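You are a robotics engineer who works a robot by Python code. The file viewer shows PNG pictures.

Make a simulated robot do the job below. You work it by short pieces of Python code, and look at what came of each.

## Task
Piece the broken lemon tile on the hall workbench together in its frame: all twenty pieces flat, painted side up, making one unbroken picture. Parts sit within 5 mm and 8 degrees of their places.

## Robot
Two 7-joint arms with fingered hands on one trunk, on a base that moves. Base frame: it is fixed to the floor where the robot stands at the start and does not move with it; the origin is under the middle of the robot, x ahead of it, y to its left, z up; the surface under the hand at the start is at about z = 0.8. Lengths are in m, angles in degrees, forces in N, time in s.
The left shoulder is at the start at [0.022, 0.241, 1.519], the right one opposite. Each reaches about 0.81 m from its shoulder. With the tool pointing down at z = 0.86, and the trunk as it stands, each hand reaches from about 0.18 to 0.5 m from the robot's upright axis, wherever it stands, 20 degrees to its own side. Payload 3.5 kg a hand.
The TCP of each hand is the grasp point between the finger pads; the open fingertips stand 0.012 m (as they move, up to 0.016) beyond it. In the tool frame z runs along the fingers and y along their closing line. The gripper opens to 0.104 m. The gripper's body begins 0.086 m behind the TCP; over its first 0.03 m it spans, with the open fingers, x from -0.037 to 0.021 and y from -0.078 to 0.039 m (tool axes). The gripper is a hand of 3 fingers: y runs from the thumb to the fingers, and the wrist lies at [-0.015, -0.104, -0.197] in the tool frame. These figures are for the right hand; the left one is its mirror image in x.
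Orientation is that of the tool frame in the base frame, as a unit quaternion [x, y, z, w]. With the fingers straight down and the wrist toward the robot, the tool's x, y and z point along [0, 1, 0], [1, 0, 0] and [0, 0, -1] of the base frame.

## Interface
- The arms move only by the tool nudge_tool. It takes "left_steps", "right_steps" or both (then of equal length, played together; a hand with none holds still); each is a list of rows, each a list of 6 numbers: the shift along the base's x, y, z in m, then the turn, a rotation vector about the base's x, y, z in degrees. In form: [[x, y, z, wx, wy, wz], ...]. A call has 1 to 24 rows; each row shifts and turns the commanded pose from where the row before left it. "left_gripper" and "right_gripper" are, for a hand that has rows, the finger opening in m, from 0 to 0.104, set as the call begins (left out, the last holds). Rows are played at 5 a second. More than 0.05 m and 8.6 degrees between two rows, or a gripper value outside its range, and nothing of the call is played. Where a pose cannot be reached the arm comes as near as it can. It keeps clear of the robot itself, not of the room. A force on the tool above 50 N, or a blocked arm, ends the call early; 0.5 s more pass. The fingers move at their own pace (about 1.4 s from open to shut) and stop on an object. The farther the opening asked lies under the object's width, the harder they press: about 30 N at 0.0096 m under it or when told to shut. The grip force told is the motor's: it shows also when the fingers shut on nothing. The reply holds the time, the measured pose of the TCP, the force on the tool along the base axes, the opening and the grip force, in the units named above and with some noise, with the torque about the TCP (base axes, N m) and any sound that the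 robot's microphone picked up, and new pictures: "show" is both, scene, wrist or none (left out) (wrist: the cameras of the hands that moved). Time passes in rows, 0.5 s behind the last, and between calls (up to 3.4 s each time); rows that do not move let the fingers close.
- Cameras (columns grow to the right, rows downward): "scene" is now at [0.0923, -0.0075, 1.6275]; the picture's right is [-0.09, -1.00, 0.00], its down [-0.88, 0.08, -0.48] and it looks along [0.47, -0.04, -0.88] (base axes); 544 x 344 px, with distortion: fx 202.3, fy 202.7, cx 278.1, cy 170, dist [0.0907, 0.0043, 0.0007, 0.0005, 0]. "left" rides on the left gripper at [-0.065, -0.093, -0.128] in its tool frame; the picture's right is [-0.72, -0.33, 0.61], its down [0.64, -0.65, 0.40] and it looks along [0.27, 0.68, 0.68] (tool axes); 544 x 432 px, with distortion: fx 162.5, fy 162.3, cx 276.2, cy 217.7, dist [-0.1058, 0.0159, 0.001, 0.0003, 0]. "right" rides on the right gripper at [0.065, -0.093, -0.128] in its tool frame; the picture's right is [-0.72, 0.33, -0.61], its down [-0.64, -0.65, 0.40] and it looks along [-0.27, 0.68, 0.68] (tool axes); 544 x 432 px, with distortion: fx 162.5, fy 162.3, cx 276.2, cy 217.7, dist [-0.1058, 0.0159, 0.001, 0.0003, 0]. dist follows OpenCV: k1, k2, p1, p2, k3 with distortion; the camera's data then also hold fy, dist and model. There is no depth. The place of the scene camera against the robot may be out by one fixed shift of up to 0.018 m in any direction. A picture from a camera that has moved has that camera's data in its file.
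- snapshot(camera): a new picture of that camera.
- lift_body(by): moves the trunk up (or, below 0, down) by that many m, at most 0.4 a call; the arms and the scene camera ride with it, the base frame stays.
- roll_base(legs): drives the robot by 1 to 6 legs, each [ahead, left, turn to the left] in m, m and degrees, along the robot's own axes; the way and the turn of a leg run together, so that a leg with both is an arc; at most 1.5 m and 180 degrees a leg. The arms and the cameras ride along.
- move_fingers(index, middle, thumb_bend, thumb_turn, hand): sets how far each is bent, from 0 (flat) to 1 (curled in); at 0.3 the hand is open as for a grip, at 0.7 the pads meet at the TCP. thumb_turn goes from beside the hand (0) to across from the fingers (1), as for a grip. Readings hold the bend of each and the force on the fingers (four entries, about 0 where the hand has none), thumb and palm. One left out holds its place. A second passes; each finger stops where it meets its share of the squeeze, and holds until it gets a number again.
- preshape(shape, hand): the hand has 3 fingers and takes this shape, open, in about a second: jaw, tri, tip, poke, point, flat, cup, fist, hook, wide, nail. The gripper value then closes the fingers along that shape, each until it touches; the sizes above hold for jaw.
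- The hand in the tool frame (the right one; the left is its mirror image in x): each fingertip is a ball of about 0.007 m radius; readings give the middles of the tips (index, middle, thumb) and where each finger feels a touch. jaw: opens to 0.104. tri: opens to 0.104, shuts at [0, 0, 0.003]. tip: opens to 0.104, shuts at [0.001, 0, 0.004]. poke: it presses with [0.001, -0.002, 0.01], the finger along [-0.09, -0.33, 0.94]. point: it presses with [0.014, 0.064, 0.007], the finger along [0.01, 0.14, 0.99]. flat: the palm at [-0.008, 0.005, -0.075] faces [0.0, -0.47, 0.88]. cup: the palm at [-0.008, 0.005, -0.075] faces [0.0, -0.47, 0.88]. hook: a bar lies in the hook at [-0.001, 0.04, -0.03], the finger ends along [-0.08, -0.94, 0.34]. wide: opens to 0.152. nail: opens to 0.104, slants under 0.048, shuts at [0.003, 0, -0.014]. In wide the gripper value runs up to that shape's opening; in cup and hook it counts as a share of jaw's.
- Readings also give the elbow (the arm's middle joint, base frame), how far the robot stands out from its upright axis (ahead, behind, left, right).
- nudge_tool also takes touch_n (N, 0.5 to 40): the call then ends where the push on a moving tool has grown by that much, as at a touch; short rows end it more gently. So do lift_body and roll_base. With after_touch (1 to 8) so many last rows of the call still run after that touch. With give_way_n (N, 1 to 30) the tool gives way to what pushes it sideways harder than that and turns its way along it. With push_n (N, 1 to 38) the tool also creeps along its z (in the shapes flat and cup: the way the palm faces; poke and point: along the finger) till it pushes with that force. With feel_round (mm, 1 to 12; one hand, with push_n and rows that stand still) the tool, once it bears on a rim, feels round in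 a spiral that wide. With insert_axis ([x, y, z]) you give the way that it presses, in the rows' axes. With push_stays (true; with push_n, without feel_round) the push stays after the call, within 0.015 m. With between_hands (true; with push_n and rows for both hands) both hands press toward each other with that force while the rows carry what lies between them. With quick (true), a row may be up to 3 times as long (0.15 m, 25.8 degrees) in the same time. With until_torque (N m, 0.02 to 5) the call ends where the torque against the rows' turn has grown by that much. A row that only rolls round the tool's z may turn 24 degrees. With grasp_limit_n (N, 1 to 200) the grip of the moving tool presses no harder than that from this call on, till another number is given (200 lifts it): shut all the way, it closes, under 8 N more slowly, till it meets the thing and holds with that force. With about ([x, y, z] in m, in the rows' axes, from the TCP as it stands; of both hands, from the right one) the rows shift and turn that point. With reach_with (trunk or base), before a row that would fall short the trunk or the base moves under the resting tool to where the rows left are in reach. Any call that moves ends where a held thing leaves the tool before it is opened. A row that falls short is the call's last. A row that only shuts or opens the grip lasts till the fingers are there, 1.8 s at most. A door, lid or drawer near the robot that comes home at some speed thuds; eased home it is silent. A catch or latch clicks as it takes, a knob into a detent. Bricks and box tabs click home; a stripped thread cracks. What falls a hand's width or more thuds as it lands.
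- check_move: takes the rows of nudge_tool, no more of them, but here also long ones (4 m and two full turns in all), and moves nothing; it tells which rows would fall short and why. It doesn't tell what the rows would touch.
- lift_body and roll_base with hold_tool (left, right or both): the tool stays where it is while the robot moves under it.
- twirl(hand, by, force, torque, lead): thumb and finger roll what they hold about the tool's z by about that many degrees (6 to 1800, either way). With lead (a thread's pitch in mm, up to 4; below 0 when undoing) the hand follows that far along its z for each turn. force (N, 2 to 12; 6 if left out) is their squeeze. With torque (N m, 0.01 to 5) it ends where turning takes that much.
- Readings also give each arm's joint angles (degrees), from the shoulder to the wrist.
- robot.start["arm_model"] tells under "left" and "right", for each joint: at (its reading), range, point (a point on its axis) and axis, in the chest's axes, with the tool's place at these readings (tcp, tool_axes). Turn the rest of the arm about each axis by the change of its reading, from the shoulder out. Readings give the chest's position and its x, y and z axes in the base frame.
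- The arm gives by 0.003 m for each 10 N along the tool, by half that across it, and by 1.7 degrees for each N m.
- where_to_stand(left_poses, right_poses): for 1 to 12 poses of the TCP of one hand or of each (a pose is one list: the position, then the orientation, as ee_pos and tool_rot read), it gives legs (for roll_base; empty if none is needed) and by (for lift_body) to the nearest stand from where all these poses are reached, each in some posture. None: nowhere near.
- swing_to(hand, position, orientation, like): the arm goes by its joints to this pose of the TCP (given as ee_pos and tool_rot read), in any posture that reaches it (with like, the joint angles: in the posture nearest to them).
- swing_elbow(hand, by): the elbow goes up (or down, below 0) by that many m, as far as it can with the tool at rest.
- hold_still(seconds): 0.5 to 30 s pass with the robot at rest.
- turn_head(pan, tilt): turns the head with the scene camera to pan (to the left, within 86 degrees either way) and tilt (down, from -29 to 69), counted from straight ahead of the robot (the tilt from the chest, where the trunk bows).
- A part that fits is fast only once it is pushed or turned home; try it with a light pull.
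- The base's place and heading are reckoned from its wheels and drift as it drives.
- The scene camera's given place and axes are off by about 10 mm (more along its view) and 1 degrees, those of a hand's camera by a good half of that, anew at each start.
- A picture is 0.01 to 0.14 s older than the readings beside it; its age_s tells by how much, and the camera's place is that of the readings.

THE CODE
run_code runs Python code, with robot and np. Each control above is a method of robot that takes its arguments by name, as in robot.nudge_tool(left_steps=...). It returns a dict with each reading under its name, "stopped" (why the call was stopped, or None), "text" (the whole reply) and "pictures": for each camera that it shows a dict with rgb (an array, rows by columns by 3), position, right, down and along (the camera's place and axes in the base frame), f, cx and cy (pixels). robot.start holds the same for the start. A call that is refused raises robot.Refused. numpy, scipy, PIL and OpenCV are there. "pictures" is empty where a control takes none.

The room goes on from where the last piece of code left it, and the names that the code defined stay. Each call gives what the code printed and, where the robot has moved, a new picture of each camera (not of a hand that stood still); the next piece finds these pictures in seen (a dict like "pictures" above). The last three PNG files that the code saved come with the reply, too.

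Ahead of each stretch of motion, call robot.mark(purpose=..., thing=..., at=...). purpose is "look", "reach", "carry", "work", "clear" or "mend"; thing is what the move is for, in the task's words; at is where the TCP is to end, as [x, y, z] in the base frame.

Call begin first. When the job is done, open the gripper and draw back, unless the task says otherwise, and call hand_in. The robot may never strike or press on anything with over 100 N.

Request:
begin()

```text
The code runs in /workdir/runs/start0.
time: 0.0
left_ee_pos: [0.4042, 0.3039, 1.0698]
left_tool_rot: [0.707, 0.707, 0.0, 0.0]
left_ft_force: [0.5, -0.8, 0.8]
left_moment: [0.02, -0.02, 0.02]
left_gripper_width: 0.1035
left_grasp_force: 0.0
left_shape: jaw
left_bend: [0.3, 0.3, 0.3, 0.97]
left_finger forces: [0.0, 0.1, 0.1, 0.1, 0.1, 0.1]
left_fingertips: [[-0.0051, 0.0578, 0.0023], [0.0115, 0.0585, 0.0052], [0.0002, -0.0592, 0.0029]]
left_joint angles: [-5.0, 12.2, 5.5, 109.4, 13.8, -67.8, -1.1]
left_elbow: [0.0215, 0.3064, 1.2193]
right_ee_pos: [0.4058, -0.0527, 1.0081]
right_tool_rot: [0.707, 0.707, 0.0, 0.0]
right_ft_force: [0.7, -0.6, -0.6]
right_moment: [0.02, 0.03, 0.01]
right_gripper_width: 0.1036
right_grasp_force: 0.0
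right_shape: jaw
right_bend: [0.3, 0.3, 0.3, 0.97]
right_finger forces: [0.1, 0.0, 0.0, 0.0, 0.1, 0.0]
right_fingertips: [[0.0057, 0.0578, 0.0033], [-0.0111, 0.0584, 0.0034], [0.0013, -0.0592, 0.0025]]
right_joint angles: [33.3, 19.3, -78.0, 89.1, 0.1, -69.5, 78.6]
right_elbow: [0.1902, -0.3117, 1.2731]
trunk travel left (down, up): [-0.613, 0.141]
robot x, y, heading: [-0.0021, 0.0021, 0.0]
stands out: [0.482, 0.24, 0.364, 0.38]
chest position: [0.0027, 0.0006, 1.5193]
chest axes: [[1.0, 0.0, -0.0044], [0.0, 1.0, 0.0], [0.0044, 0.0, 1.0]]
head pan, tilt: [-5.3, 61.6]
at 0 s; pictures: scene, right, left
```

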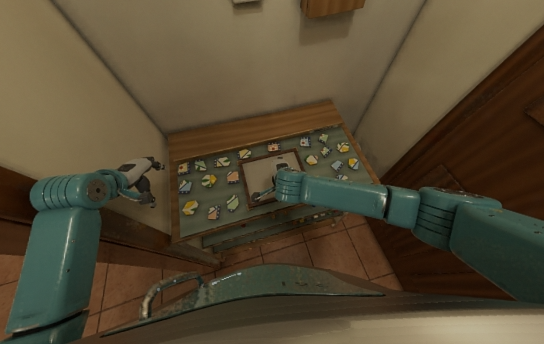

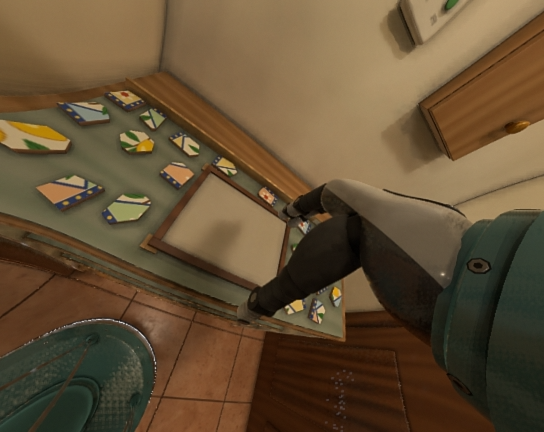

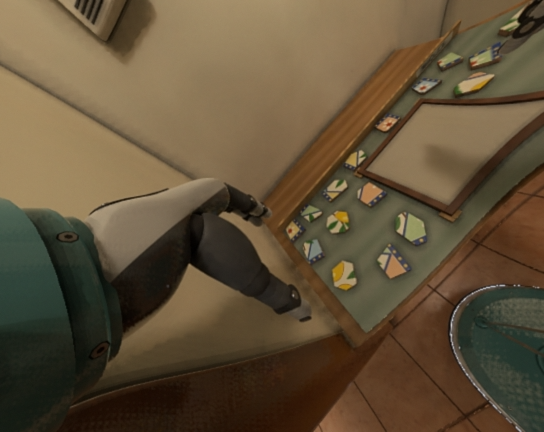

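```python
import cv2, json
from PIL import Image
s=robot.start
print(s.keys())
for k,p in s['pictures'].items():
    print(k,{a:(b if a!='rgb' else b.shape) for a,b in p.items()})
print(s['arm_model'])
def up(img,box,f,name):
    x0,y0,x1,y1=box
    c=img[y0:y1,x0:x1]
    c=cv2.resize(c,None,fx=f,fy=f,interpolation=cv2.INTER_CUBIC)
    Image.fromarray(c).save(name)
up(s['pictures']['scene']['rgb'],(150,90,400,260),5,'a.png')
up(s['pictures']['right']['rgb'],(0,60,370,350),3.5,'b.png')
up(s['pictures']['left']['rgb'],(260,0,544,340),3.5,'c.png')
import os; print(os.listdir('.'))
```

```text
dict_keys(['stopped', 'text', 'time', 'left_ee_pos', 'left_tool_rot', 'left_ft_force', 'left_moment', 'left_gripper_width', 'left_grasp_force', 'left_shape', 'left_bend', 'left_finger forces', 'left_fingertips', 'left_joint angles', 'left_elbow', 'right_ee_pos', 'right_tool_rot', 'right_ft_force', 'right_moment', 'right_gripper_width', 'right_grasp_force', 'right_shape', 'right_bend', 'right_finger forces', 'right_fingertips', 'right_joint angles', 'right_elbow', 'trunk travel left (down, up)', 'robot x, y, heading', 'stands out', 'chest position', 'chest axes', 'head pan, tilt', 'pictures', 'arm_model'])
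scene {'position': array([ 0.0923, -0.0075,  1.6275]), 'right': array([-0.093 , -0.9957,  0.    ]), 'down': array([-0.876 ,  0.0818, -0.4754]), 'along': array([ 0.4733, -0.0442, -0.8798]), 'f': 202.3, 'cx': 278.1, 'cy': 170.0, 'fy': 202.7, 'dist': array([0.0907, 0.0043, 0.0007, 0.0005, 0.    ]), 'model': 'radial', 'age_s': 0.037, 'rgb': (344, 544, 3)}
right {'position': array([0.3138, 0.0119, 1.1355]), 'right': array([ 0.3257, -0.719 ,  0.6139]), 'down': array([-0.6532, -0.6407, -0.4037]), 'along': array([ 0.6836, -0.2696, -0.6782]), 'f': 162.5, 'cx': 276.2, 'cy': 217.7, 'fy': 162.3, 'dist': array([-0.1058,  0.0159,  0.001 ,  0.0003,  0.    ]), 'model': 'radial', 'age_s': 0.048, 'rgb': (432, 544, 3)}
left {'position': array([0.3089, 0.238 , 1.1986]), 'right': array([-0.3249, -0.719 , -0.6143]), 'down': array([-0.652 ,  0.6408, -0.4052]), 'along': array([ 0.6851,  0.2689, -0.6771]), 'f': 162.5, 'cx': 276.2, 'cy': 217.7, 'fy': 162.3, 'dist': array([-0.1058,  0.0159,  0.001 ,  0.0003,  0.    ]), 'model': 'radial', 'age_s': 0.052, 'rgb': (432, 544, 3)}
{'left': {'at': [-5.01, 12.24, 5.52, 109.39, 13.8, -67.85, -1.12], 'range': [[-66.0, 170.0], [-23.0, 147.0], [-147.0, 147.0], [2.0, 144.0], [-164.0, 164.0], [-115.0, 115.0], [-172.0, 172.0]], 'point': [[0.02, 0.1735, 0.0], [0.02, 0.2405, 0.0], [0.0123, 0.2597, -0.0881], [0.0228, 0.3072, -0.2955], [0.1159, 0.3154, -0.2994], [0.2987, 0.3189, -0.2501], [0.332, 0.3189, -0.2939]], 'axis': [[0.0, -1.0, 0.0], [0.9962, 0.0, -0.0874], [0.0854, -0.2121, 0.9735], [0.0773, -0.9727, -0.2187], [-0.9654, -0.0182, -0.2603], [0.0156, -0.9998, 0.012], [-0.6053, 0.0001, 0.796]], 'slides': [False, False, False, False, False, False, False], 'tcp': [0.404, 0.3038, -0.4469], 'tool_axes': [[0.0, 1.0, -0.0001], [1.0, 0.0, 0.0043], [0.0043, -0.0001, -1.0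]]}, 'right': {'at': [33.35, 19.29, -77.99, 89.11, 0.15, -69.46, 78.58], 'range': [[-66.0, 170.0], [-23.0, 147.0], [-147.0, 147.0], [2.0, 144.0], [-164.0, 164.0], [-115.0, 115.0], [-172.0, 172.0]], 'point': [[0.02, -0.1735, 0.0], [0.02, -0.2405, 0.0], [0.0669, -0.2704, -0.0713], [0.1866, -0.3136, -0.2423], [0.2334, -0.2418, -0.2798], [0.3014, -0.068, -0.3115], [0.3347, -0.068, -0.3553]], 'axis': [[0.0, -1.0, 0.0], [-0.8353, 0.0, -0.5497], [0.5189, -0.3304, -0.7884], [0.7793, -0.1964, 0.5951], [0.3594, 0.918, -0.1677], [0.7806, -0.1973, 0.5931], [0.605, -0.0001, -0.7962]], 'slides': [False, False, False, False, False, False, False], 'tcp': [0.4066, -0.0529, -0.5084], 'tool_axes': [[-0.0005, 1.0, -0.0005], [1.0, 0.0005, 0.004], [0.004, -0.0005, -1.0]]}}
['now.json', '.link', '.new', 'a.png', '.mark', 'c.png', '.shown', 'printed.txt', 'pics', 'b.png']
at 0 s; pictures: a.png, b.png, c.png
```

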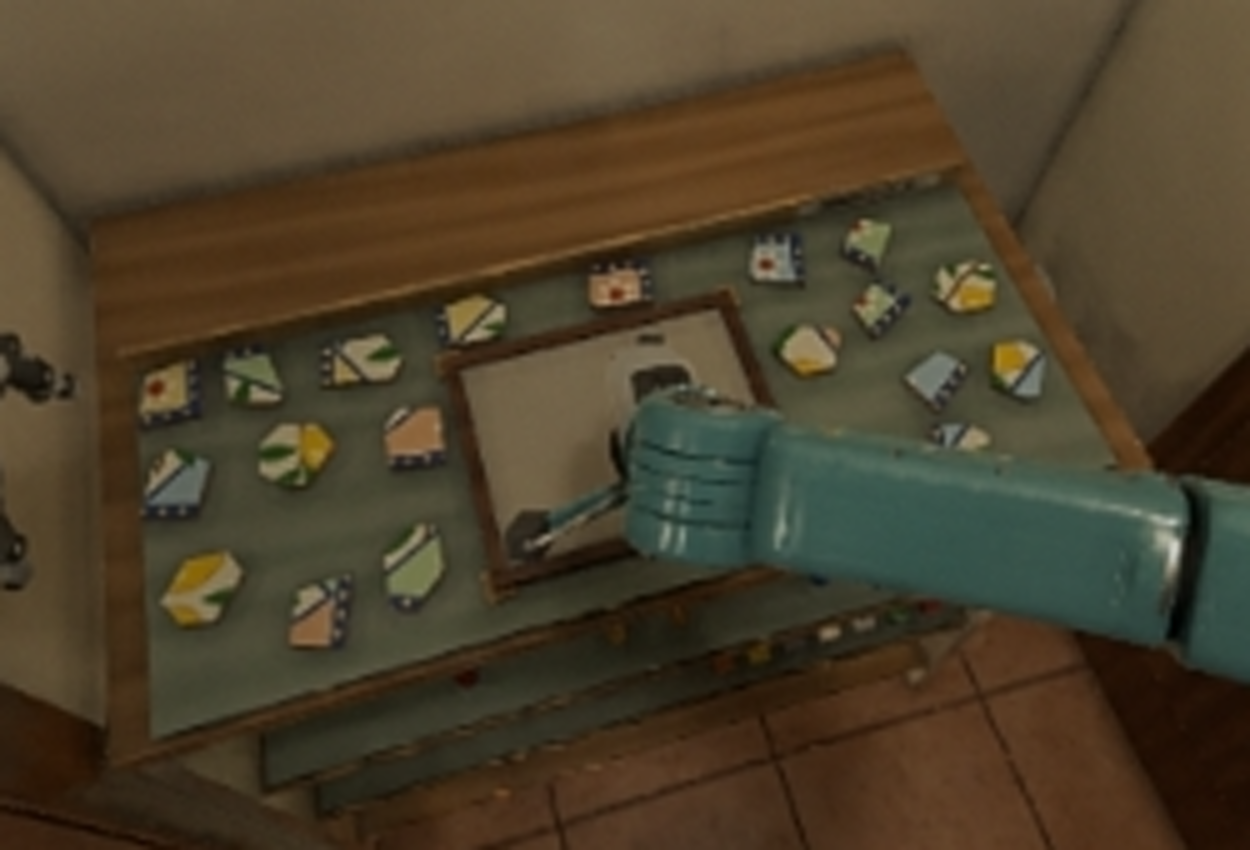

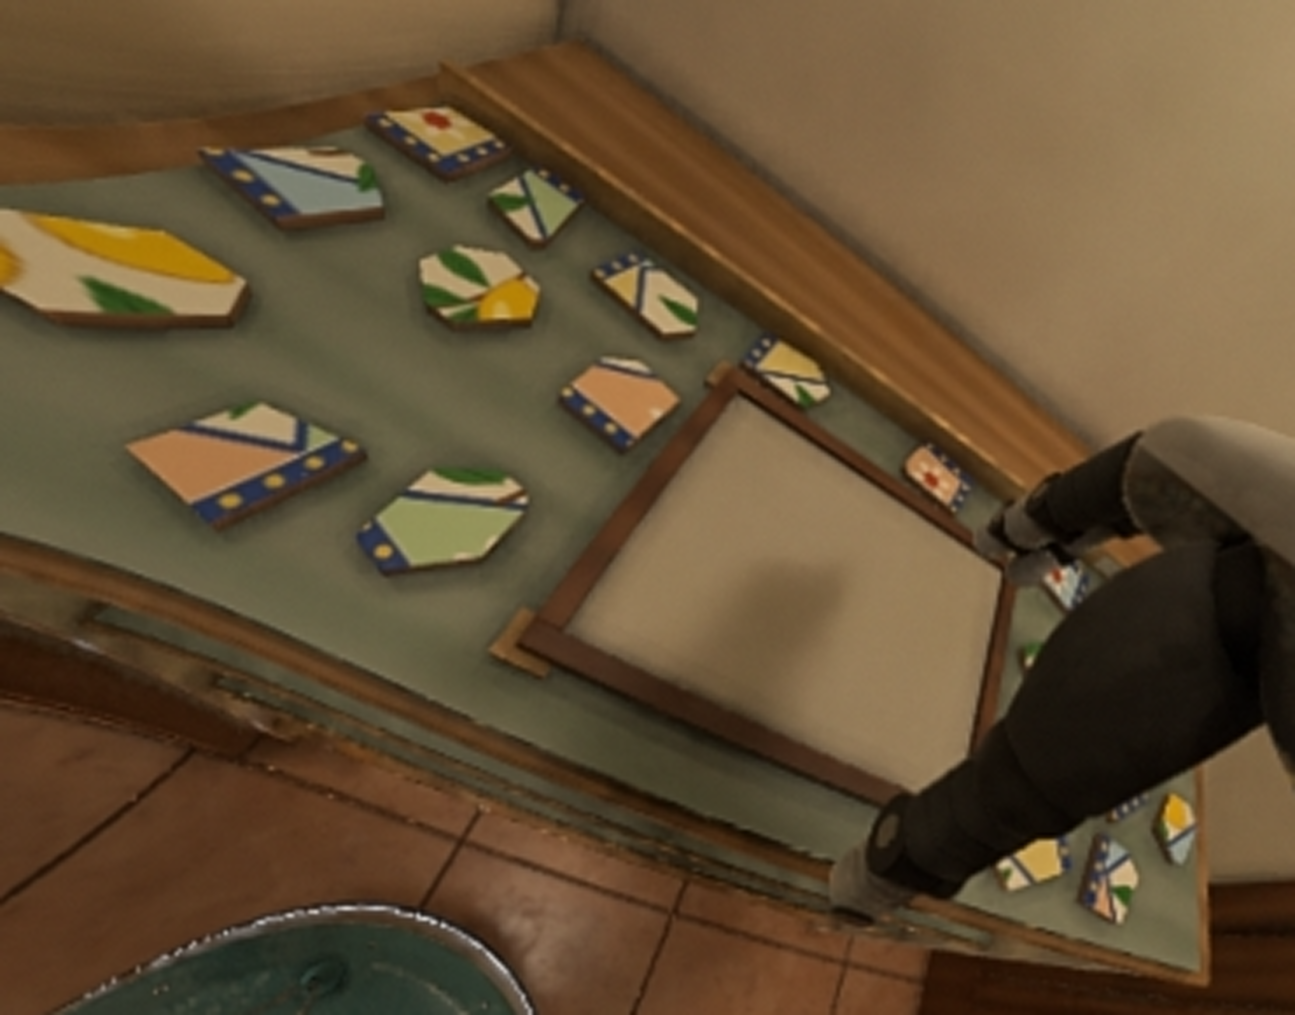

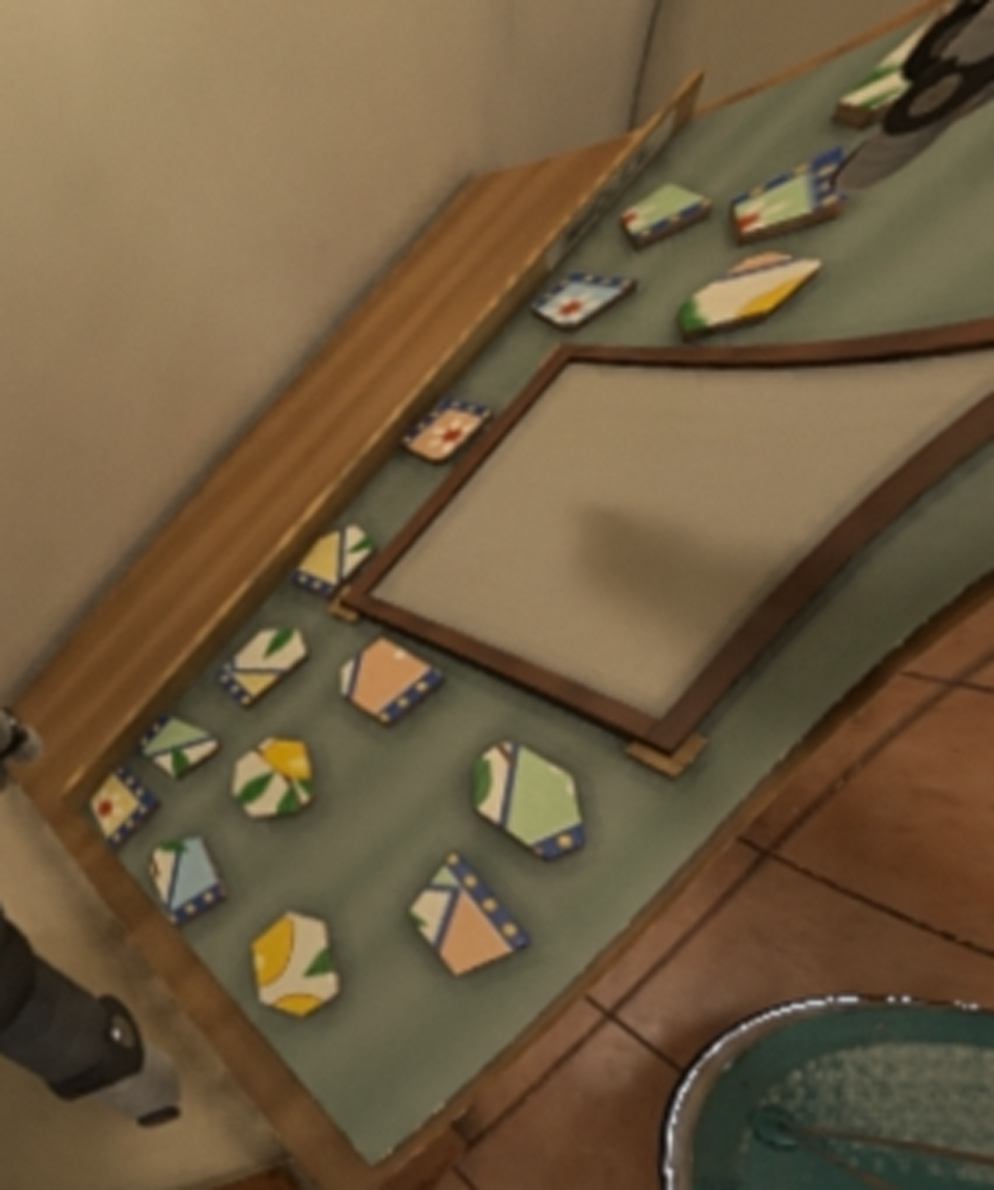

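```python
from scipy.spatial.transform import Rotation as Rot
def proj(p,P):
    P=np.asarray(P,float)
    d=P-p['position']
    x=d@p['right'];y=d@p['down'];z=d@p['along']
    z=np.where(z<1e-3,1e-3,z)
    x=x/z;y=y/z
    k1,k2,p1,p2,k3=p['dist']
    r2=x*x+y*y
    g=1+k1*r2+k2*r2*r2+k3*r2**3
    xd=x*g+2*p1*x*y+p2*(r2+2*x*x)
    yd=y*g+p1*(r2+2*y*y)+2*p2*x*y
    return np.stack([p['f']*xd+p['cx'],p['fy']*yd+p['cy']],-1)
def ray(p,uv):
    uv=np.asarray(uv,float)
    xd=(uv[...,0]-p['cx'])/p['f'];yd=(uv[...,1]-p['cy'])/p['fy']
    k1,k2,p1,p2,k3=p['dist']
    x=xd.copy();y=yd.copy()
    for i in range(200):
        r2=x*x+y*y
        g=1+k1*r2+k2*r2*r2+k3*r2**3
        x=0.5*x+0.5*(xd-2*p1*x*y-p2*(r2+2*x*x))/g
        y=0.5*y+0.5*(yd-p1*(r2+2*y*y)-2*p2*x*y)/g
    return x[...,None]*p['right']+y[...,None]*p['down']+p['along']
def back(p,uv,z):
    r=ray(p,uv)
    t=(z-p['position'][2])/r[...,2]
    return p['position']+r*t[...,None]
def ortho(p,z,xr=(0.2,0.75),yr=(-0.55,0.45),res=0.00075,img=None):
    xs=np.arange(xr[1],xr[0],-res);ys=np.arange(yr[1],yr[0],-res)
    Y,X=np.meshgrid(ys,xs)
    uv=proj(p,np.stack([X,Y,np.full_like(X,z)],-1)).astype(np.float32)
    return cv2.remap(p['rgb'] if img is None else img,uv[...,0],uv[...,1],cv2.INTER_CUBIC)
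def grid(im,xr,yr,res,step=0.05):
    im=im.copy()
    for x in np.arange(np.ceil(xr[0]/step)*step,xr[1],step):
        r=int(round((xr[1]-x)/res)); cv2.line(im,(0,r),(12,r),(255,255,255),1); cv2.putText(im,'%.2f'%x,(14,r+4),0,0.4,(255,255,255),1)
        for y in np.arange(np.ceil(yr[0]/step)*step,yr[1],step):
            c=int(round((yr[1]-y)/res)); cv2.circle(im,(c,r),1,(255,255,255),-1)
    for y in np.arange(np.ceil(yr[0]/step)*step,yr[1],step):
        c=int(round((yr[1]-y)/res)); cv2.putText(im,'%.2f'%y,(c-15,12),0,0.4,(255,255,255),1)
    return im
def sv(im,n): Image.fromarray(np.clip(im,0,255).astype(np.uint8)).save(n)
P0=s['pictures']
for k,n in zip(['scene','right','left'],'abc'):
    sv(grid(ortho(P0[k],0.8),(0.2,0.75),(-0.55,0.45),0.00075),n+'.png')
print(open('now.json').read()[:600]); print(os.listdir('pics'))
import time
```

```text
{"scene": "pics/001_scene", "right": "pics/001_right", "left": "pics/001_left"}
['001_scene.png', '001_right.png', '000_scene.png', '000_left.json', '001_right.json', '000_left.png', '000_scene.json', '000_right.png', '001_left.png', '001_left.json', '001_scene.json', '000_right.json']
at 0 s; pictures: a.png, b.png, c.png
```

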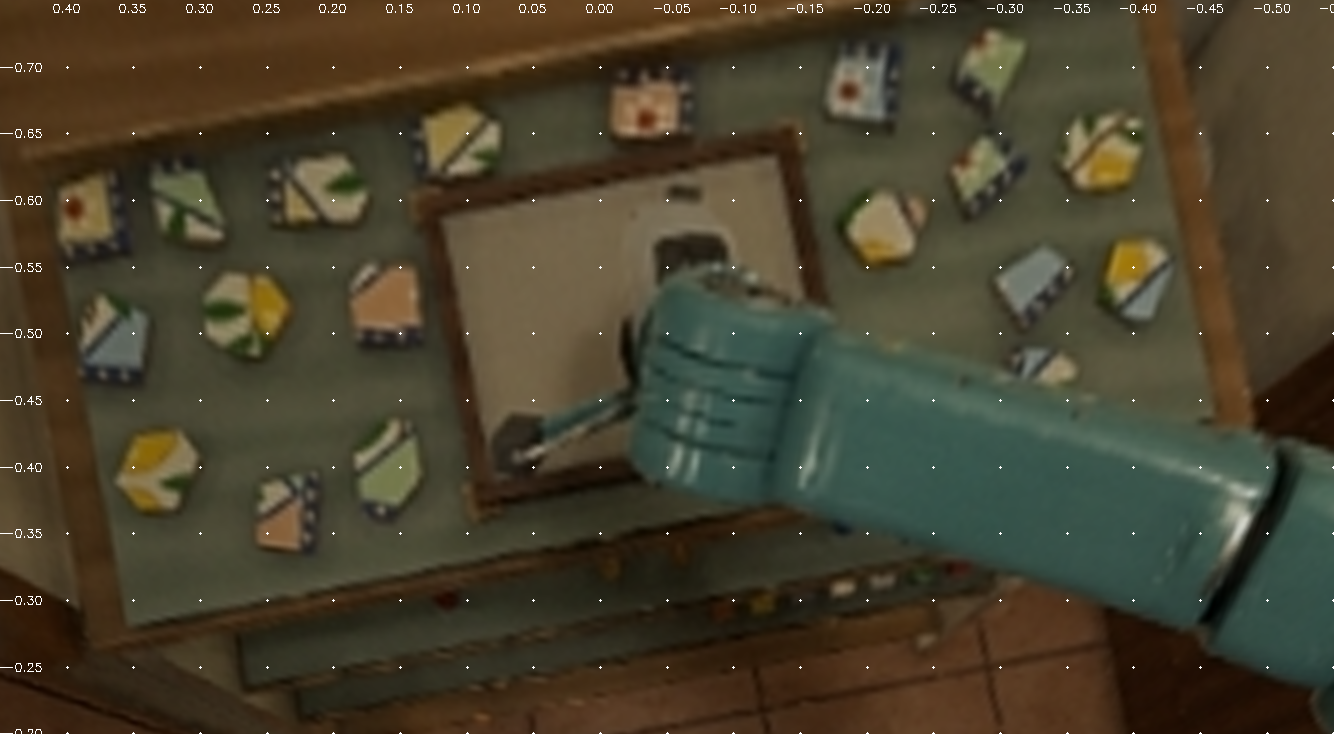

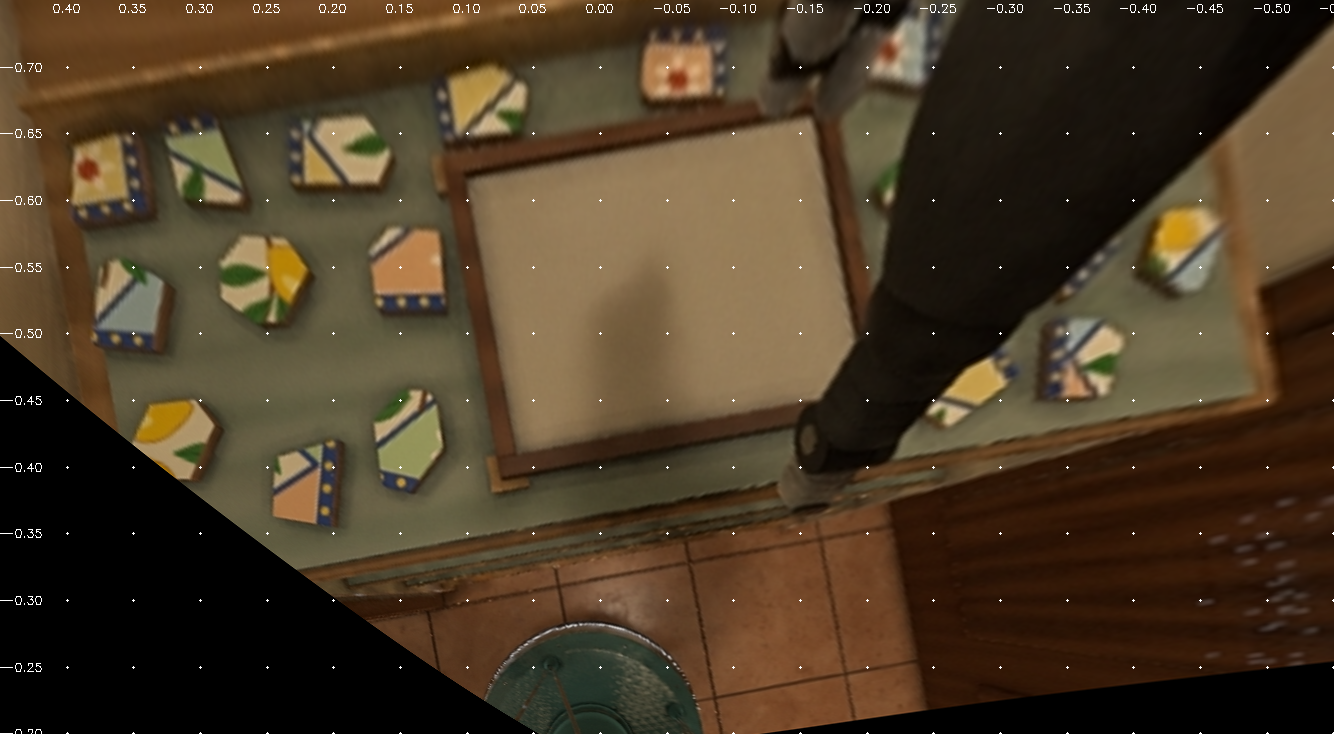

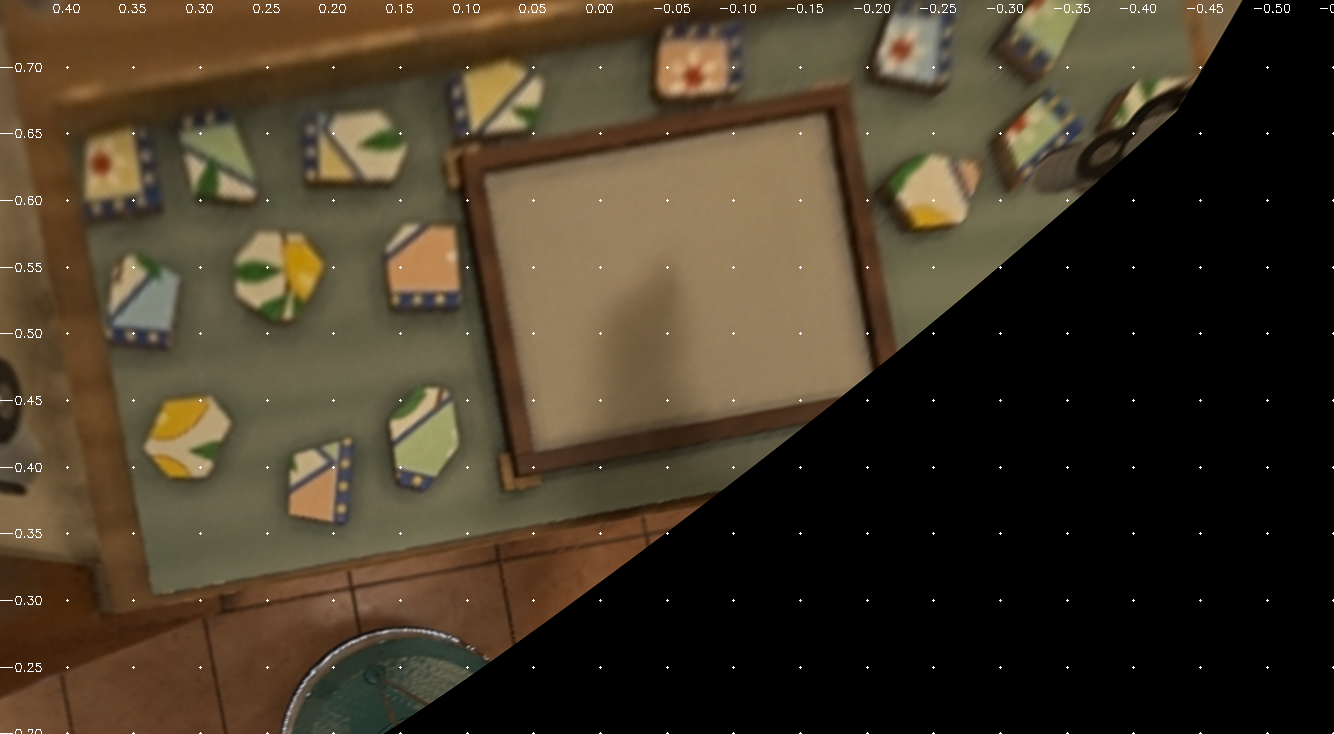

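```python
r=robot.snapshot(camera='right')
print(r.keys()); print(r['text'])
def snaps(cam,n=6):
    ps=[robot.snapshot(camera=cam) for i in range(n)]
    pp=[q['pictures'][cam] for q in ps]
    return ps,pp
A0={}
for cam in ['scene','right','left']:
    ps,pp=snaps(cam,8)
    print(cam,np.array([p['position'] for p in pp]).std(0),np.array([p['along'] for p in pp]).std(0),[q.get('time') for q in ps])
    st=np.array([p['rgb'] for p in pp]).astype(np.float32)
    print('noise',st.std(0).mean())
    q=dict(pp[0]); q['rgb']=st.mean(0)
    for k in ['position','right','down','along']: q[k]=np.mean([p[k] for p in pp],0)
    A0[cam]=q
def up(img,box,f,name):
    x0,y0,x1,y1=box
    c=cv2.resize(img[y0:y1,x0:x1].astype(np.float32),None,fx=f,fy=f,interpolation=cv2.INTER_CUBIC)
    sv(c,name)
up(A0['scene']['rgb']*1.5,(0,0,544,344),2.5,'a.png')
up(A0['right']['rgb']*1.2,(0,0,544,432),2.5,'b.png')
up(A0['left']['rgb']*1.2,(0,0,544,432),2.5,'c.png')
```

```text
dict_keys(['stopped', 'text', 'taken', 'pictures'])
taken
scene [0.00000000e+00 0.00000000e+00 2.22044605e-16] [0.00000000e+00 6.93889390e-18 1.11022302e-16] [None, None, None, None, None, None, None, None]
noise 0.6901044
right [0.00000000e+00 0.00000000e+00 2.22044605e-16] [1.11022302e-16 0.00000000e+00 1.11022302e-16] [None, None, None, None, None, None, None, None]
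noise 5.219625
left [0. 0. 0.] [1.11022302e-16 0.00000000e+00 1.11022302e-16] [None, None, None, None, None, None, None, None]
noise 3.612368
at 0 s; pictures: a.png, b.png, c.png
```

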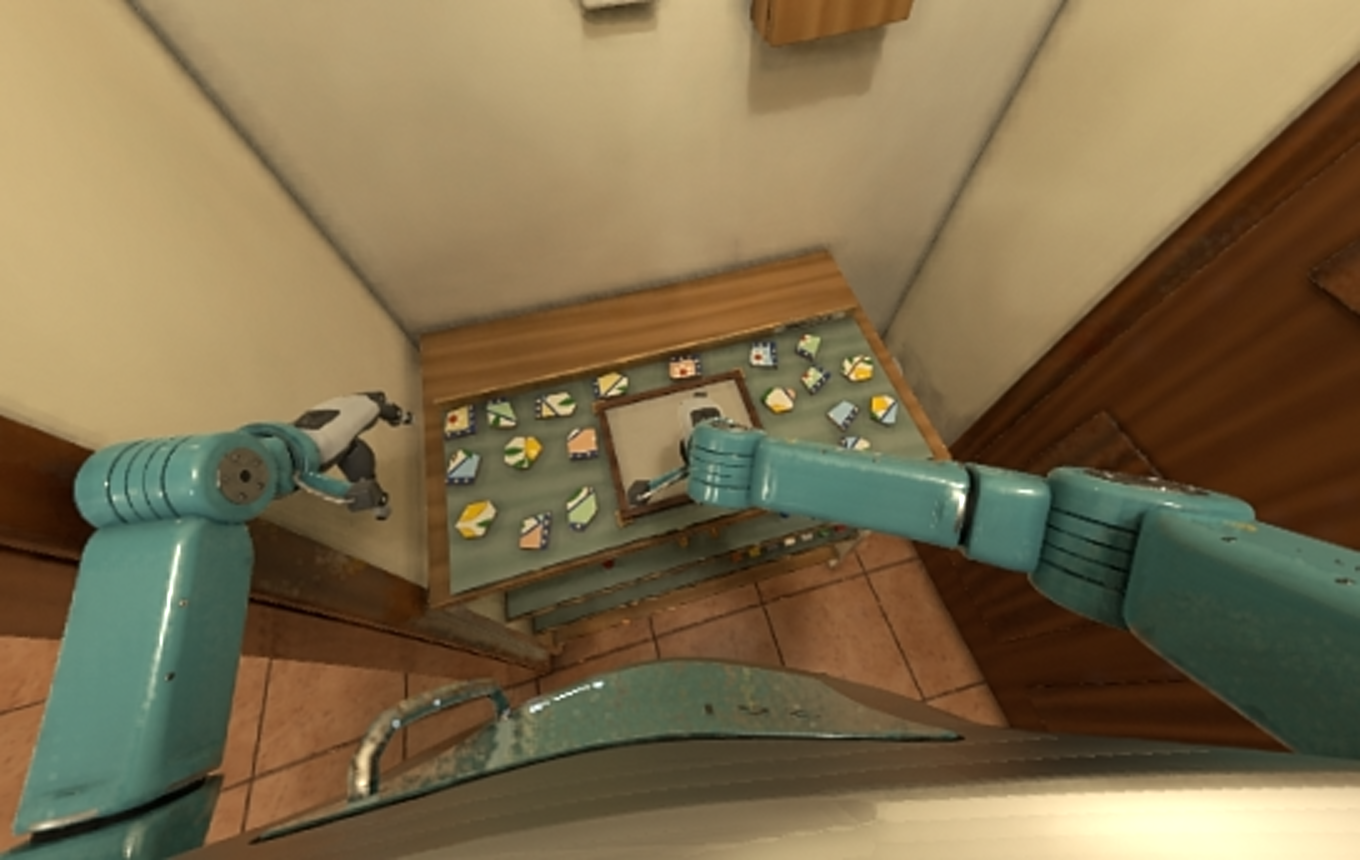

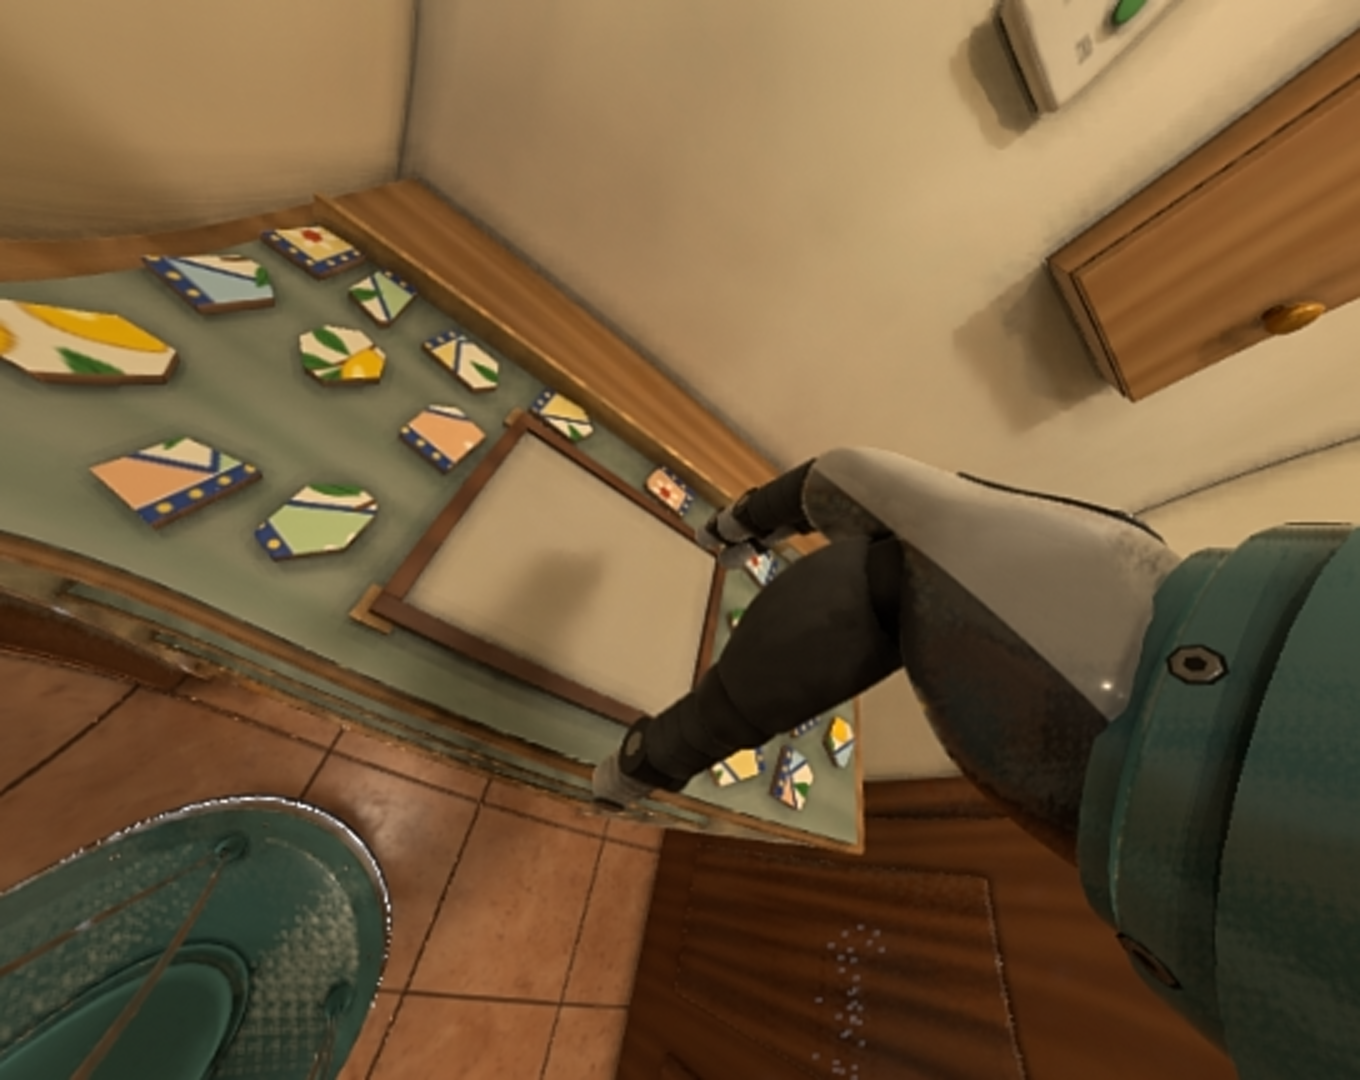

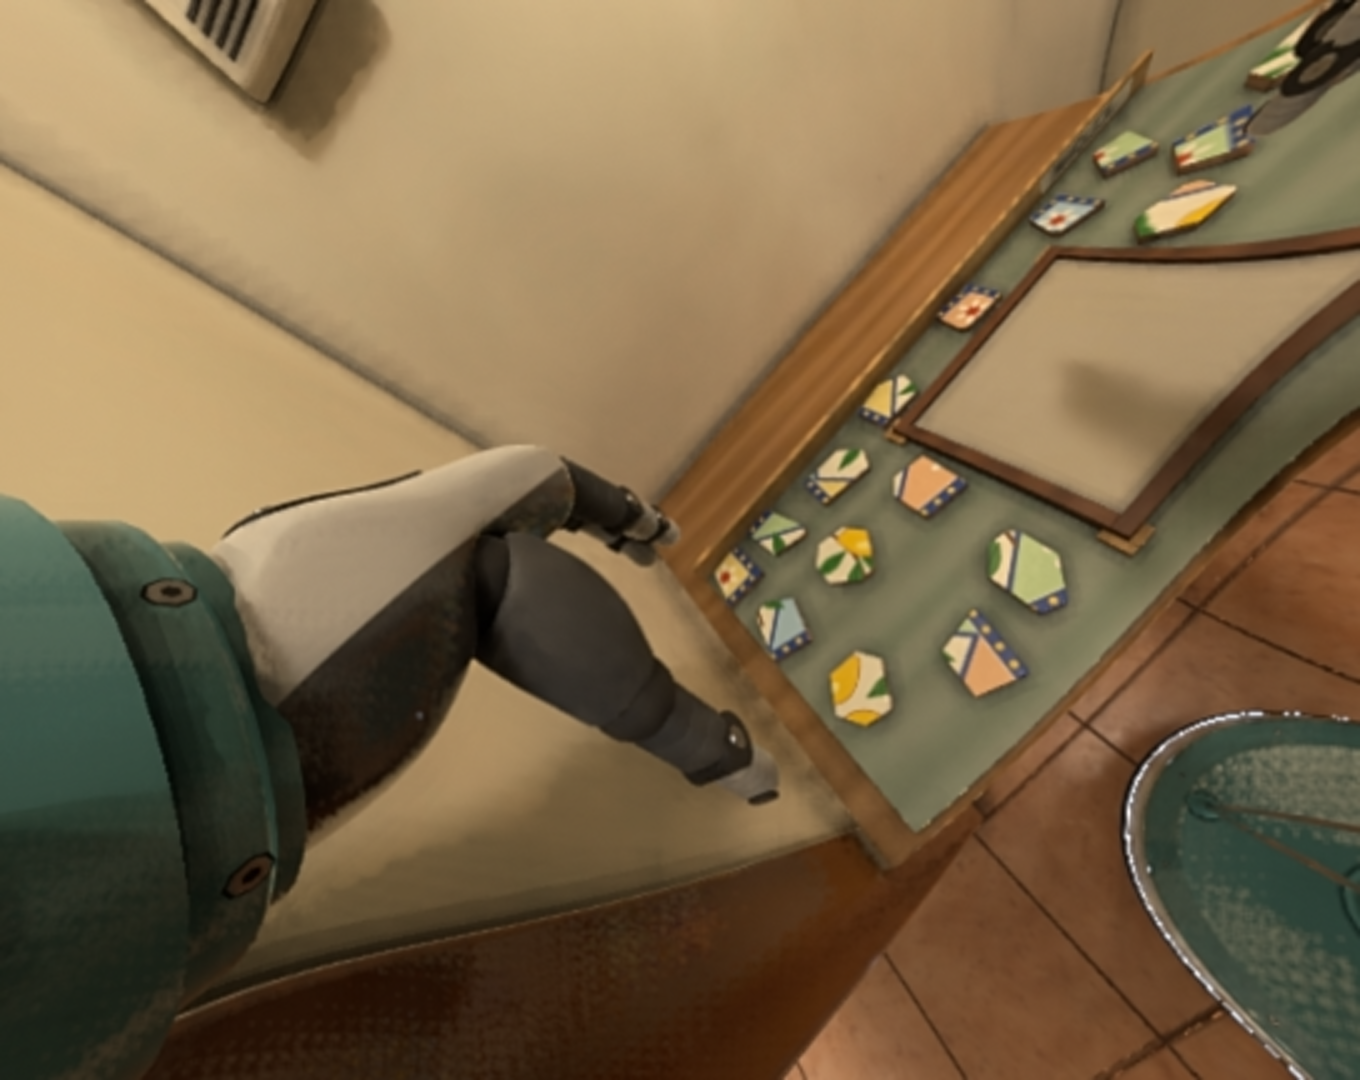

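```python
def tri(obs):
    A=np.zeros((3,3));b=np.zeros(3)
    for p,uv in obs:
        r=ray(p,np.array(uv,float));r/=np.linalg.norm(r)
        M=np.eye(3)-np.outer(r,r);A+=M;b+=M@p['position']
    X=np.linalg.solve(A,b)
    return X,[np.round(proj(p,X)-uv,1) for p,uv in obs]
def o2uv(p,c,r): return proj(p,[0.75-r*0.00075,0.45-c*0.00075,0.8])
S,Rr,L=A0['scene'],A0['right'],A0['left']
pts={'P1':[(73,208),(87,170),(101,162)],'P5':[(647,119),(678,78),(693,75)],'P12':[(849,91),(887,50),(901,48)],'TL':[(443,215),(468,179),(484,174)],'TR':[(778,155),(811,117),(826,115)],'BL':[(492,478),(516,453),(534,450)]}
np.set_printoptions(precision=4,suppress=True,linewidth=160)
for k,v in pts.items():
    print(k,tri([(Rr,o2uv(Rr,*v[1])),(L,o2uv(L,*v[2]))]), back(S,o2uv(S,*v[0]),0.815))
u=lambda x,y:np.array([(x+.5)/2.5-.5,(y+.5)/2.5-.5])
print('bench FL',back(L,u(888,870),0.805),back(S,u(430,608),0.805))
print('bench FR',back(Rr,u(863,852),0.805))
print('bench BL',back(Rr,u(405,180),0.805),back(S,u(420,335),0.805))
print('bench BR',back(L,u(988,125),0.805),back(S,u(828,250),0.805))
print('door post floor',back(S,u(550,668),0.0),back(L,u(980,805),0.0),back(Rr,u(170,690),0))
print('leg right',back(S,u(835,563),0.0))
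print('right wall floor',back(S,u(1010,725),0.0),back(S,u(915,545),0.0),back(Rr,u(660,832),0),back(Rr,u(618,1075),0))
print('base bolt',tri([(Rr,u(230,848)),(L,u(1203,803))]))
for z in (0.1,0.2,0.3):
    print(z,[back(Rr,u(*q),z)[:2] for q in [(100,840),(240,797),(340,830),(388,920),(350,1060)]])
print('cabinet corner',tri([(Rr,u(1130,398)),(S,u(910,20))]),tri([(Rr,u(1062,272)),(S,u(772,45))]))
print('thermostat',tri([(Rr,u(1045,112)),(S,u(587,8))]))
print('strip end L',tri([(Rr,u(318,198)),(L,u(692,575))]), back(S,u(438,405),0.83))
print('strip end R',tri([(S,u(858,308)),(L,u(1150,52))]))
```

```text
P1 (array([0.6117, 0.3684, 0.8163]), [array([ 1.1, -0.8]), array([0.5, 0.8])]) [0.5849 0.388  0.815 ]
P5 (array([ 0.6756, -0.0557,  0.8165]), [array([ 0.5, -0.4]), array([0.3, 0.5])]) [ 0.6504 -0.0347  0.815 ]
P12 (array([ 0.6961, -0.2058,  0.8157]), [array([ 0.4, -0.2]), array([0.2, 0.5])]) [ 0.671  -0.1835  0.815 ]
TL (array([0.6031, 0.0945, 0.8175]), [array([ 0.7, -0.6]), array([0.4, 0.7])]) [0.5797 0.1155 0.815 ]
TR (array([ 0.6465, -0.1504,  0.8172]), [array([ 0.4, -0.3]), array([0.2, 0.5])]) [ 0.6239 -0.1312  0.815 ]
BL (array([0.4056, 0.0598, 0.8211]), [array([ 0.6, -0.6]), array([0.6, 0.5])]) [0.386  0.0794 0.815 ]
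bench FL [0.2908 0.3681 0.805 ] [0.2626 0.3785 0.805 ]
bench FR [ 0.4486 -0.4991  0.805 ]
bench BL [0.7936 0.444  0.805 ] [0.7895 0.4779 0.805 ]
bench BR [ 0.9785 -0.3982  0.805 ] [ 0.9502 -0.3831  0.805 ]
door post floor [0.2284 0.3972 0.    ] [0.2823 0.3682 0.    ] [0.253  0.3693 0.    ]
leg right [ 0.4385 -0.4799  0.    ]
right wall floor [-0.004  -0.8334  0.    ] [ 0.4746 -0.7431  0.    ] [ 0.5008 -0.7484  0.    ] [-0.0035 -0.8647  0.    ]
base bolt (array([0.1579, 0.0764, 0.2703]), [array([ 0.9, -1.1]), array([1.2, 0.9])])
0.1 [array([0.0887, 0.2254]), array([0.1825, 0.1329]), array([ 0.2073, -0.0336]), array([ 0.1234, -0.197 ]), array([-0.0356, -0.268 ])]
0.2 [array([0.1104, 0.2047]), array([0.1952, 0.1212]), array([ 0.2176, -0.0292]), array([ 0.1418, -0.1768]), array([-0.0019, -0.241 ])]
0.3 [array([0.1322, 0.1841]), array([0.2079, 0.1095]), array([ 0.2279, -0.0248]), array([ 0.1601, -0.1566]), array([ 0.0319, -0.2139])]
cabinet corner (array([ 0.8944, -0.3721,  1.2452]), [array([0.1, 0.6]), array([-0.5, -0.3])]) (array([ 0.876 , -0.1828,  1.2396]), [array([0.2, 0.5]), array([-0.4, -0.1])])
thermostat (array([0.8449, 0.0048, 1.2872]), [array([ -3.2, -31.6]), array([16.9,  5.3])])
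strip end L (array([0.6489, 0.4065, 0.8196]), [array([ 0.1, -0.1]), array([0.1, 0.1])]) [0.6065 0.4089 0.83  ]
strip end R (array([ 0.7565, -0.3895,  0.8467]), [array([-0.6, -1.7]), array([4. , 0.2])])
at 0 s; pictures: none, as the robot has not moved
```

```python
AM=s['arm_model']
def fk(side,q,full=False):
    m=AM[side];R=np.eye(3);t=np.zeros(3);pts=[];axs=[]
    for i in range(7):
        p=np.array(m['point'][i]);a=np.array(m['axis'][i]);a=a/np.linalg.norm(a)
        pts.append(R@p+t);axs.append(R@a)
        Ri=Rot.from_rotvec(a*np.radians(q[i]-m['at'][i])).as_matrix()
        t=t+R@(p-Ri@p);R=R@Ri
    T=np.array(m['tool_axes']).T
    pos=R@np.array(m['tcp'])+t
    if full: return pos,R@T,np.array(pts),np.array(axs)
    return pos,R@T
for side in ['left','right']:
    print(side,np.round(fk(side,np.zeros(7),True)[2],3),np.round(fk(side,np.zeros(7),True)[3],3),fk(side,np.zeros(7)))
Rdown=np.array([[0,1,0],[1,0,0],[0,0,-1.]])
def Rz(a): return Rot.from_euler('z',a,degrees=True).as_matrix()
def Rtool(yaw): return Rz(yaw)@Rdown
def quat(yaw): return Rot.from_matrix(Rtool(yaw)).as_quat().tolist()
for P,yaw in [([0.5,0.0,0.82],0),([0.6,0.0,0.82],0),([0.6,0.3,0.82],0),([0.65,0.3,0.82],0),([0.7,0.3,0.82],0),([0.55,0.0,0.82],-90),([0.55,0.0,0.82],90)]:
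    r=robot.where_to_stand(left_poses=[P+quat(yaw)])
    print(P,yaw,r['text'])
```

```text
left [[ 0.02   0.174  0.   ]
 [ 0.02   0.24   0.   ]
 [ 0.02   0.241 -0.09 ]
 [ 0.049  0.241 -0.302]
 [ 0.02   0.241 -0.391]
 [ 0.02   0.241 -0.58 ]
 [ 0.02   0.241 -0.635]] [[ 0. -1.  0.]
 [ 1.  0. -0.]
 [ 0. -0.  1.]
 [-0. -1. -0.]
 [ 0. -0.  1.]
 [-0. -1. -0.]
 [-0. -0.  1.]] (array([-0.0153,  0.2255, -0.8003]), array([[ 0.0001,  0.7986, -0.6018],
       [ 1.    ,  0.    ,  0.0001],
       [ 0.0001, -0.6018, -0.7986]]))
right [[ 0.02  -0.174  0.   ]
 [ 0.02  -0.24   0.   ]
 [ 0.02  -0.241 -0.09 ]
 [ 0.049 -0.241 -0.302]
 [ 0.02  -0.241 -0.391]
 [ 0.02  -0.241 -0.58 ]
 [ 0.02  -0.241 -0.635]] [[ 0. -1.  0.]
 [-1.  0.  0.]
 [ 0. -0. -1.]
 [ 0. -1. -0.]
 [ 0.  0. -1.]
 [ 0. -1. -0.]
 [ 0. -0. -1.]] (array([-0.0152, -0.2254, -0.8004]), array([[-0.0001,  0.7987, -0.6017],
       [ 1.    ,  0.    , -0.0001],
       [-0.    , -0.6017, -0.7987]]))
[0.5, 0.0, 0.82] 0 legs: []
by: -0.3
[0.6, 0.0, 0.82] 0 legs: []
by: -0.4
[0.6, 0.3, 0.82] 0 legs: []
by: -0.4
[0.65, 0.3, 0.82] 0 legs: []
by: -0.4
[0.7, 0.3, 0.82] 0 legs: []
by: -0.5
[0.55, 0.0, 0.82] -90 legs: []
by: -0.5
[0.55, 0.0, 0.82] 90 legs: [[0.075, -0.075, 0.0]]
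by: -0.4
at 0 s; pictures: scene
```

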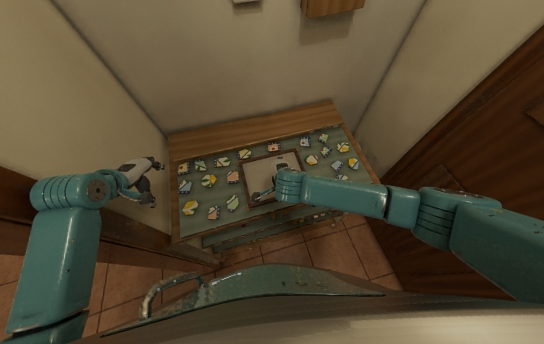

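```python
def rotm(a,th):
    a=np.asarray(a,float);K=np.array([[0,-a[2],a[1]],[a[2],0,-a[0]],[-a[1],a[0],0]])
    th=np.asarray(th)[...,None,None]
    return np.eye(3)+np.sin(th)*K+(1-np.cos(th))*(K@K)
Z={sd:fk(sd,np.zeros(7),True) for sd in ['left','right']}
def wrap(a): return (np.asarray(a)+180)%360-180
def ik_all(side,pos,R,n=72):
    """all solutions over the swivel; pos,R in chest frame. returns q (k,7), elbow (k,3)"""
    p0,R0,pts,axs=Z[side]
    sg=1 if side=='left' else -1
    Sh=np.array([0.02,sg*0.2405,0]);W0=np.array([0.02,sg*0.2405,-0.5803]);E0=np.array([0.049,sg*0.2405,-0.302])
    Rw=R@R0.T
    W=pos-Rw@(p0-W0)
    d=np.linalg.norm(W-Sh)
    a=E0-Sh;b=W0-E0;la=np.linalg.norm(a);lb=np.linalg.norm(b)
    c=(d*d-la*la-lb*lb)/(2*la*lb)
    if abs(c)>1: return np.zeros((0,7)),np.zeros((0,3)),W
    q4=np.arccos(c)+np.arctan2(0.029,0.302)+np.arctan2(0.029,0.2783)
    R4=rotm([0,-1,0],q4)
    w=a+R4@b
    def frame(u,e):
        u=u/np.linalg.norm(u);e=e-(e@u)[...,None]*u;e=e/np.linalg.norm(e,axis=-1,keepdims=True)
        return np.stack([np.broadcast_to(u,e.shape),e,np.cross(u,e)],-1)
    F0=frame(w,a)
    uu=(W-Sh)/d
    ps=np.radians(np.arange(n)*360/n)
    e0=np.array([0,0,-1.])-uu*(-uu[2]);e0/=np.linalg.norm(e0);e1=np.cross(uu,e0)
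    F=frame(uu,np.cos(ps)[:,None]*e0+np.sin(ps)[:,None]*e1)
    R3=F@F0.T
    E=Sh+R3@a
    e=Rot.from_matrix(R3).as_euler('YXZ',degrees=True)
    q123=np.stack([-e[:,0],sg*e[:,1],sg*e[:,2]],-1)
    alt=np.stack([wrap(q123[:,0]+180),wrap(180-q123[:,1]),wrap(q123[:,2]+180)],-1)
    Rr_=np.transpose(R3@R4,(0,2,1))@Rw
    e=Rot.from_matrix(Rr_).as_euler('ZYZ',degrees=True)
    wa=np.stack([sg*e[:,0],-e[:,1],sg*e[:,2]],-1)
    wb=np.stack([wrap(wa[:,0]+180),-wa[:,1],wrap(wa[:,2]+180)],-1)
    Q=np.concatenate([np.concatenate([A,np.full((n,1),np.degrees(q4)),B],1) for A in (q123,) for B in (wa,wb)])
    E=np.concatenate([E,E])
    rg=np.array(AM[side]['range'])
    ok=((Q>rg[:,0]+2)&(Q<rg[:,1]-2)).all(1)
    return Q[ok],E[ok],W
import warnings; warnings.filterwarnings('ignore')
for sd in ['left','right']:
    p,R=fk(sd,AM[sd]['at']);Q,E,W=ik_all(sd,p,R,360)
    i=np.abs(Q-AM[sd]['at']).sum(1).argmin();print(Q[i],AM[sd]['at'])
def rng(ok,ys):
    out=[];st=None
    for y,o in zip(ys,ok):
        if o and st is None: st=y
        if not o and st is not None: out.append((int(st),int(pv)));st=None
        pv=y
    if st is not None: out.append((int(st),int(pv)))
    return out
ys=np.arange(-180,181,10)
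for lift in (-0.2,-0.3,-0.35):
    print('lift',lift)
    ch=np.array([0,0,1.519+lift])
    for x in (0.35,0.43,0.51,0.57):
        row=[]
        for y in (-0.11,0,0.11,0.25,0.37):
            ok=[]
            for yaw in ys:
                Q,E,W=ik_all('left',np.array([x,y,0.82])-ch,Rtool(yaw))
                ok.append(len(Q)>0 and ((E[:,1]>0.15)|(E[:,0]>0.22)).any())
            row.append(rng(ok,ys))
        print(x,row)
```

```text
[ -5.0092  12.405    5.3664 109.4646  13.8243 -67.8917  -0.8957] [-5.01, 12.24, 5.52, 109.39, 13.8, -67.85, -1.12]
[ 33.3908  19.3182 -78.0718  89.2126   0.1756 -69.5369  78.6546] [33.35, 19.29, -77.99, 89.11, 0.15, -69.46, 78.58]
lift -0.2
0.35 [[(-130, 20)], [(-170, 100)], [(-180, 180)], [(-180, 180)], [(-180, 180)]]
0.43 [[(-90, 10)], [(-110, 60)], [(-130, 110)], [(-130, 150)], [(-100, 150)]]
0.51 [[(-30, -30)], [(-70, 30)], [(-80, 70)], [(-70, 90)], [(-50, 100)]]
0.57 [[], [(-20, -10)], [(-50, 40)], [(-40, 60)], [(-20, 60)]]
lift -0.3
0.35 [[(-150, 40)], [(-180, 180)], [(-180, 180)], [(-180, 180)], [(-180, 180)]]
0.43 [[(-120, 30)], [(-150, 90)], [(-180, 180)], [(-180, 180)], [(-180, 180)]]
0.51 [[(-80, 10)], [(-100, 60)], [(-110, 100)], [(-100, 120)], [(-80, 130)]]
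0.57 [[], [(-70, 30)], [(-70, 60)], [(-70, 90)], [(-50, 90)]]
lift -0.35
0.35 [[(-160, 40)], [(-180, 180)], [(-180, 180)], [(-180, 180)], [(-180, 180)]]
0.43 [[(-120, 30)], [(-160, 110)], [(-180, 180)], [(-180, 180)], [(-180, 180)]]
0.51 [[(-90, 20)], [(-110, 70)], [(-120, 110)], [(-120, 130)], [(-90, 140)]]
0.57 [[(-50, -10)], [(-70, 40)], [(-80, 70)], [(-80, 100)], [(-60, 100)]]
at 0 s; pictures: none, as the robot has not moved
```

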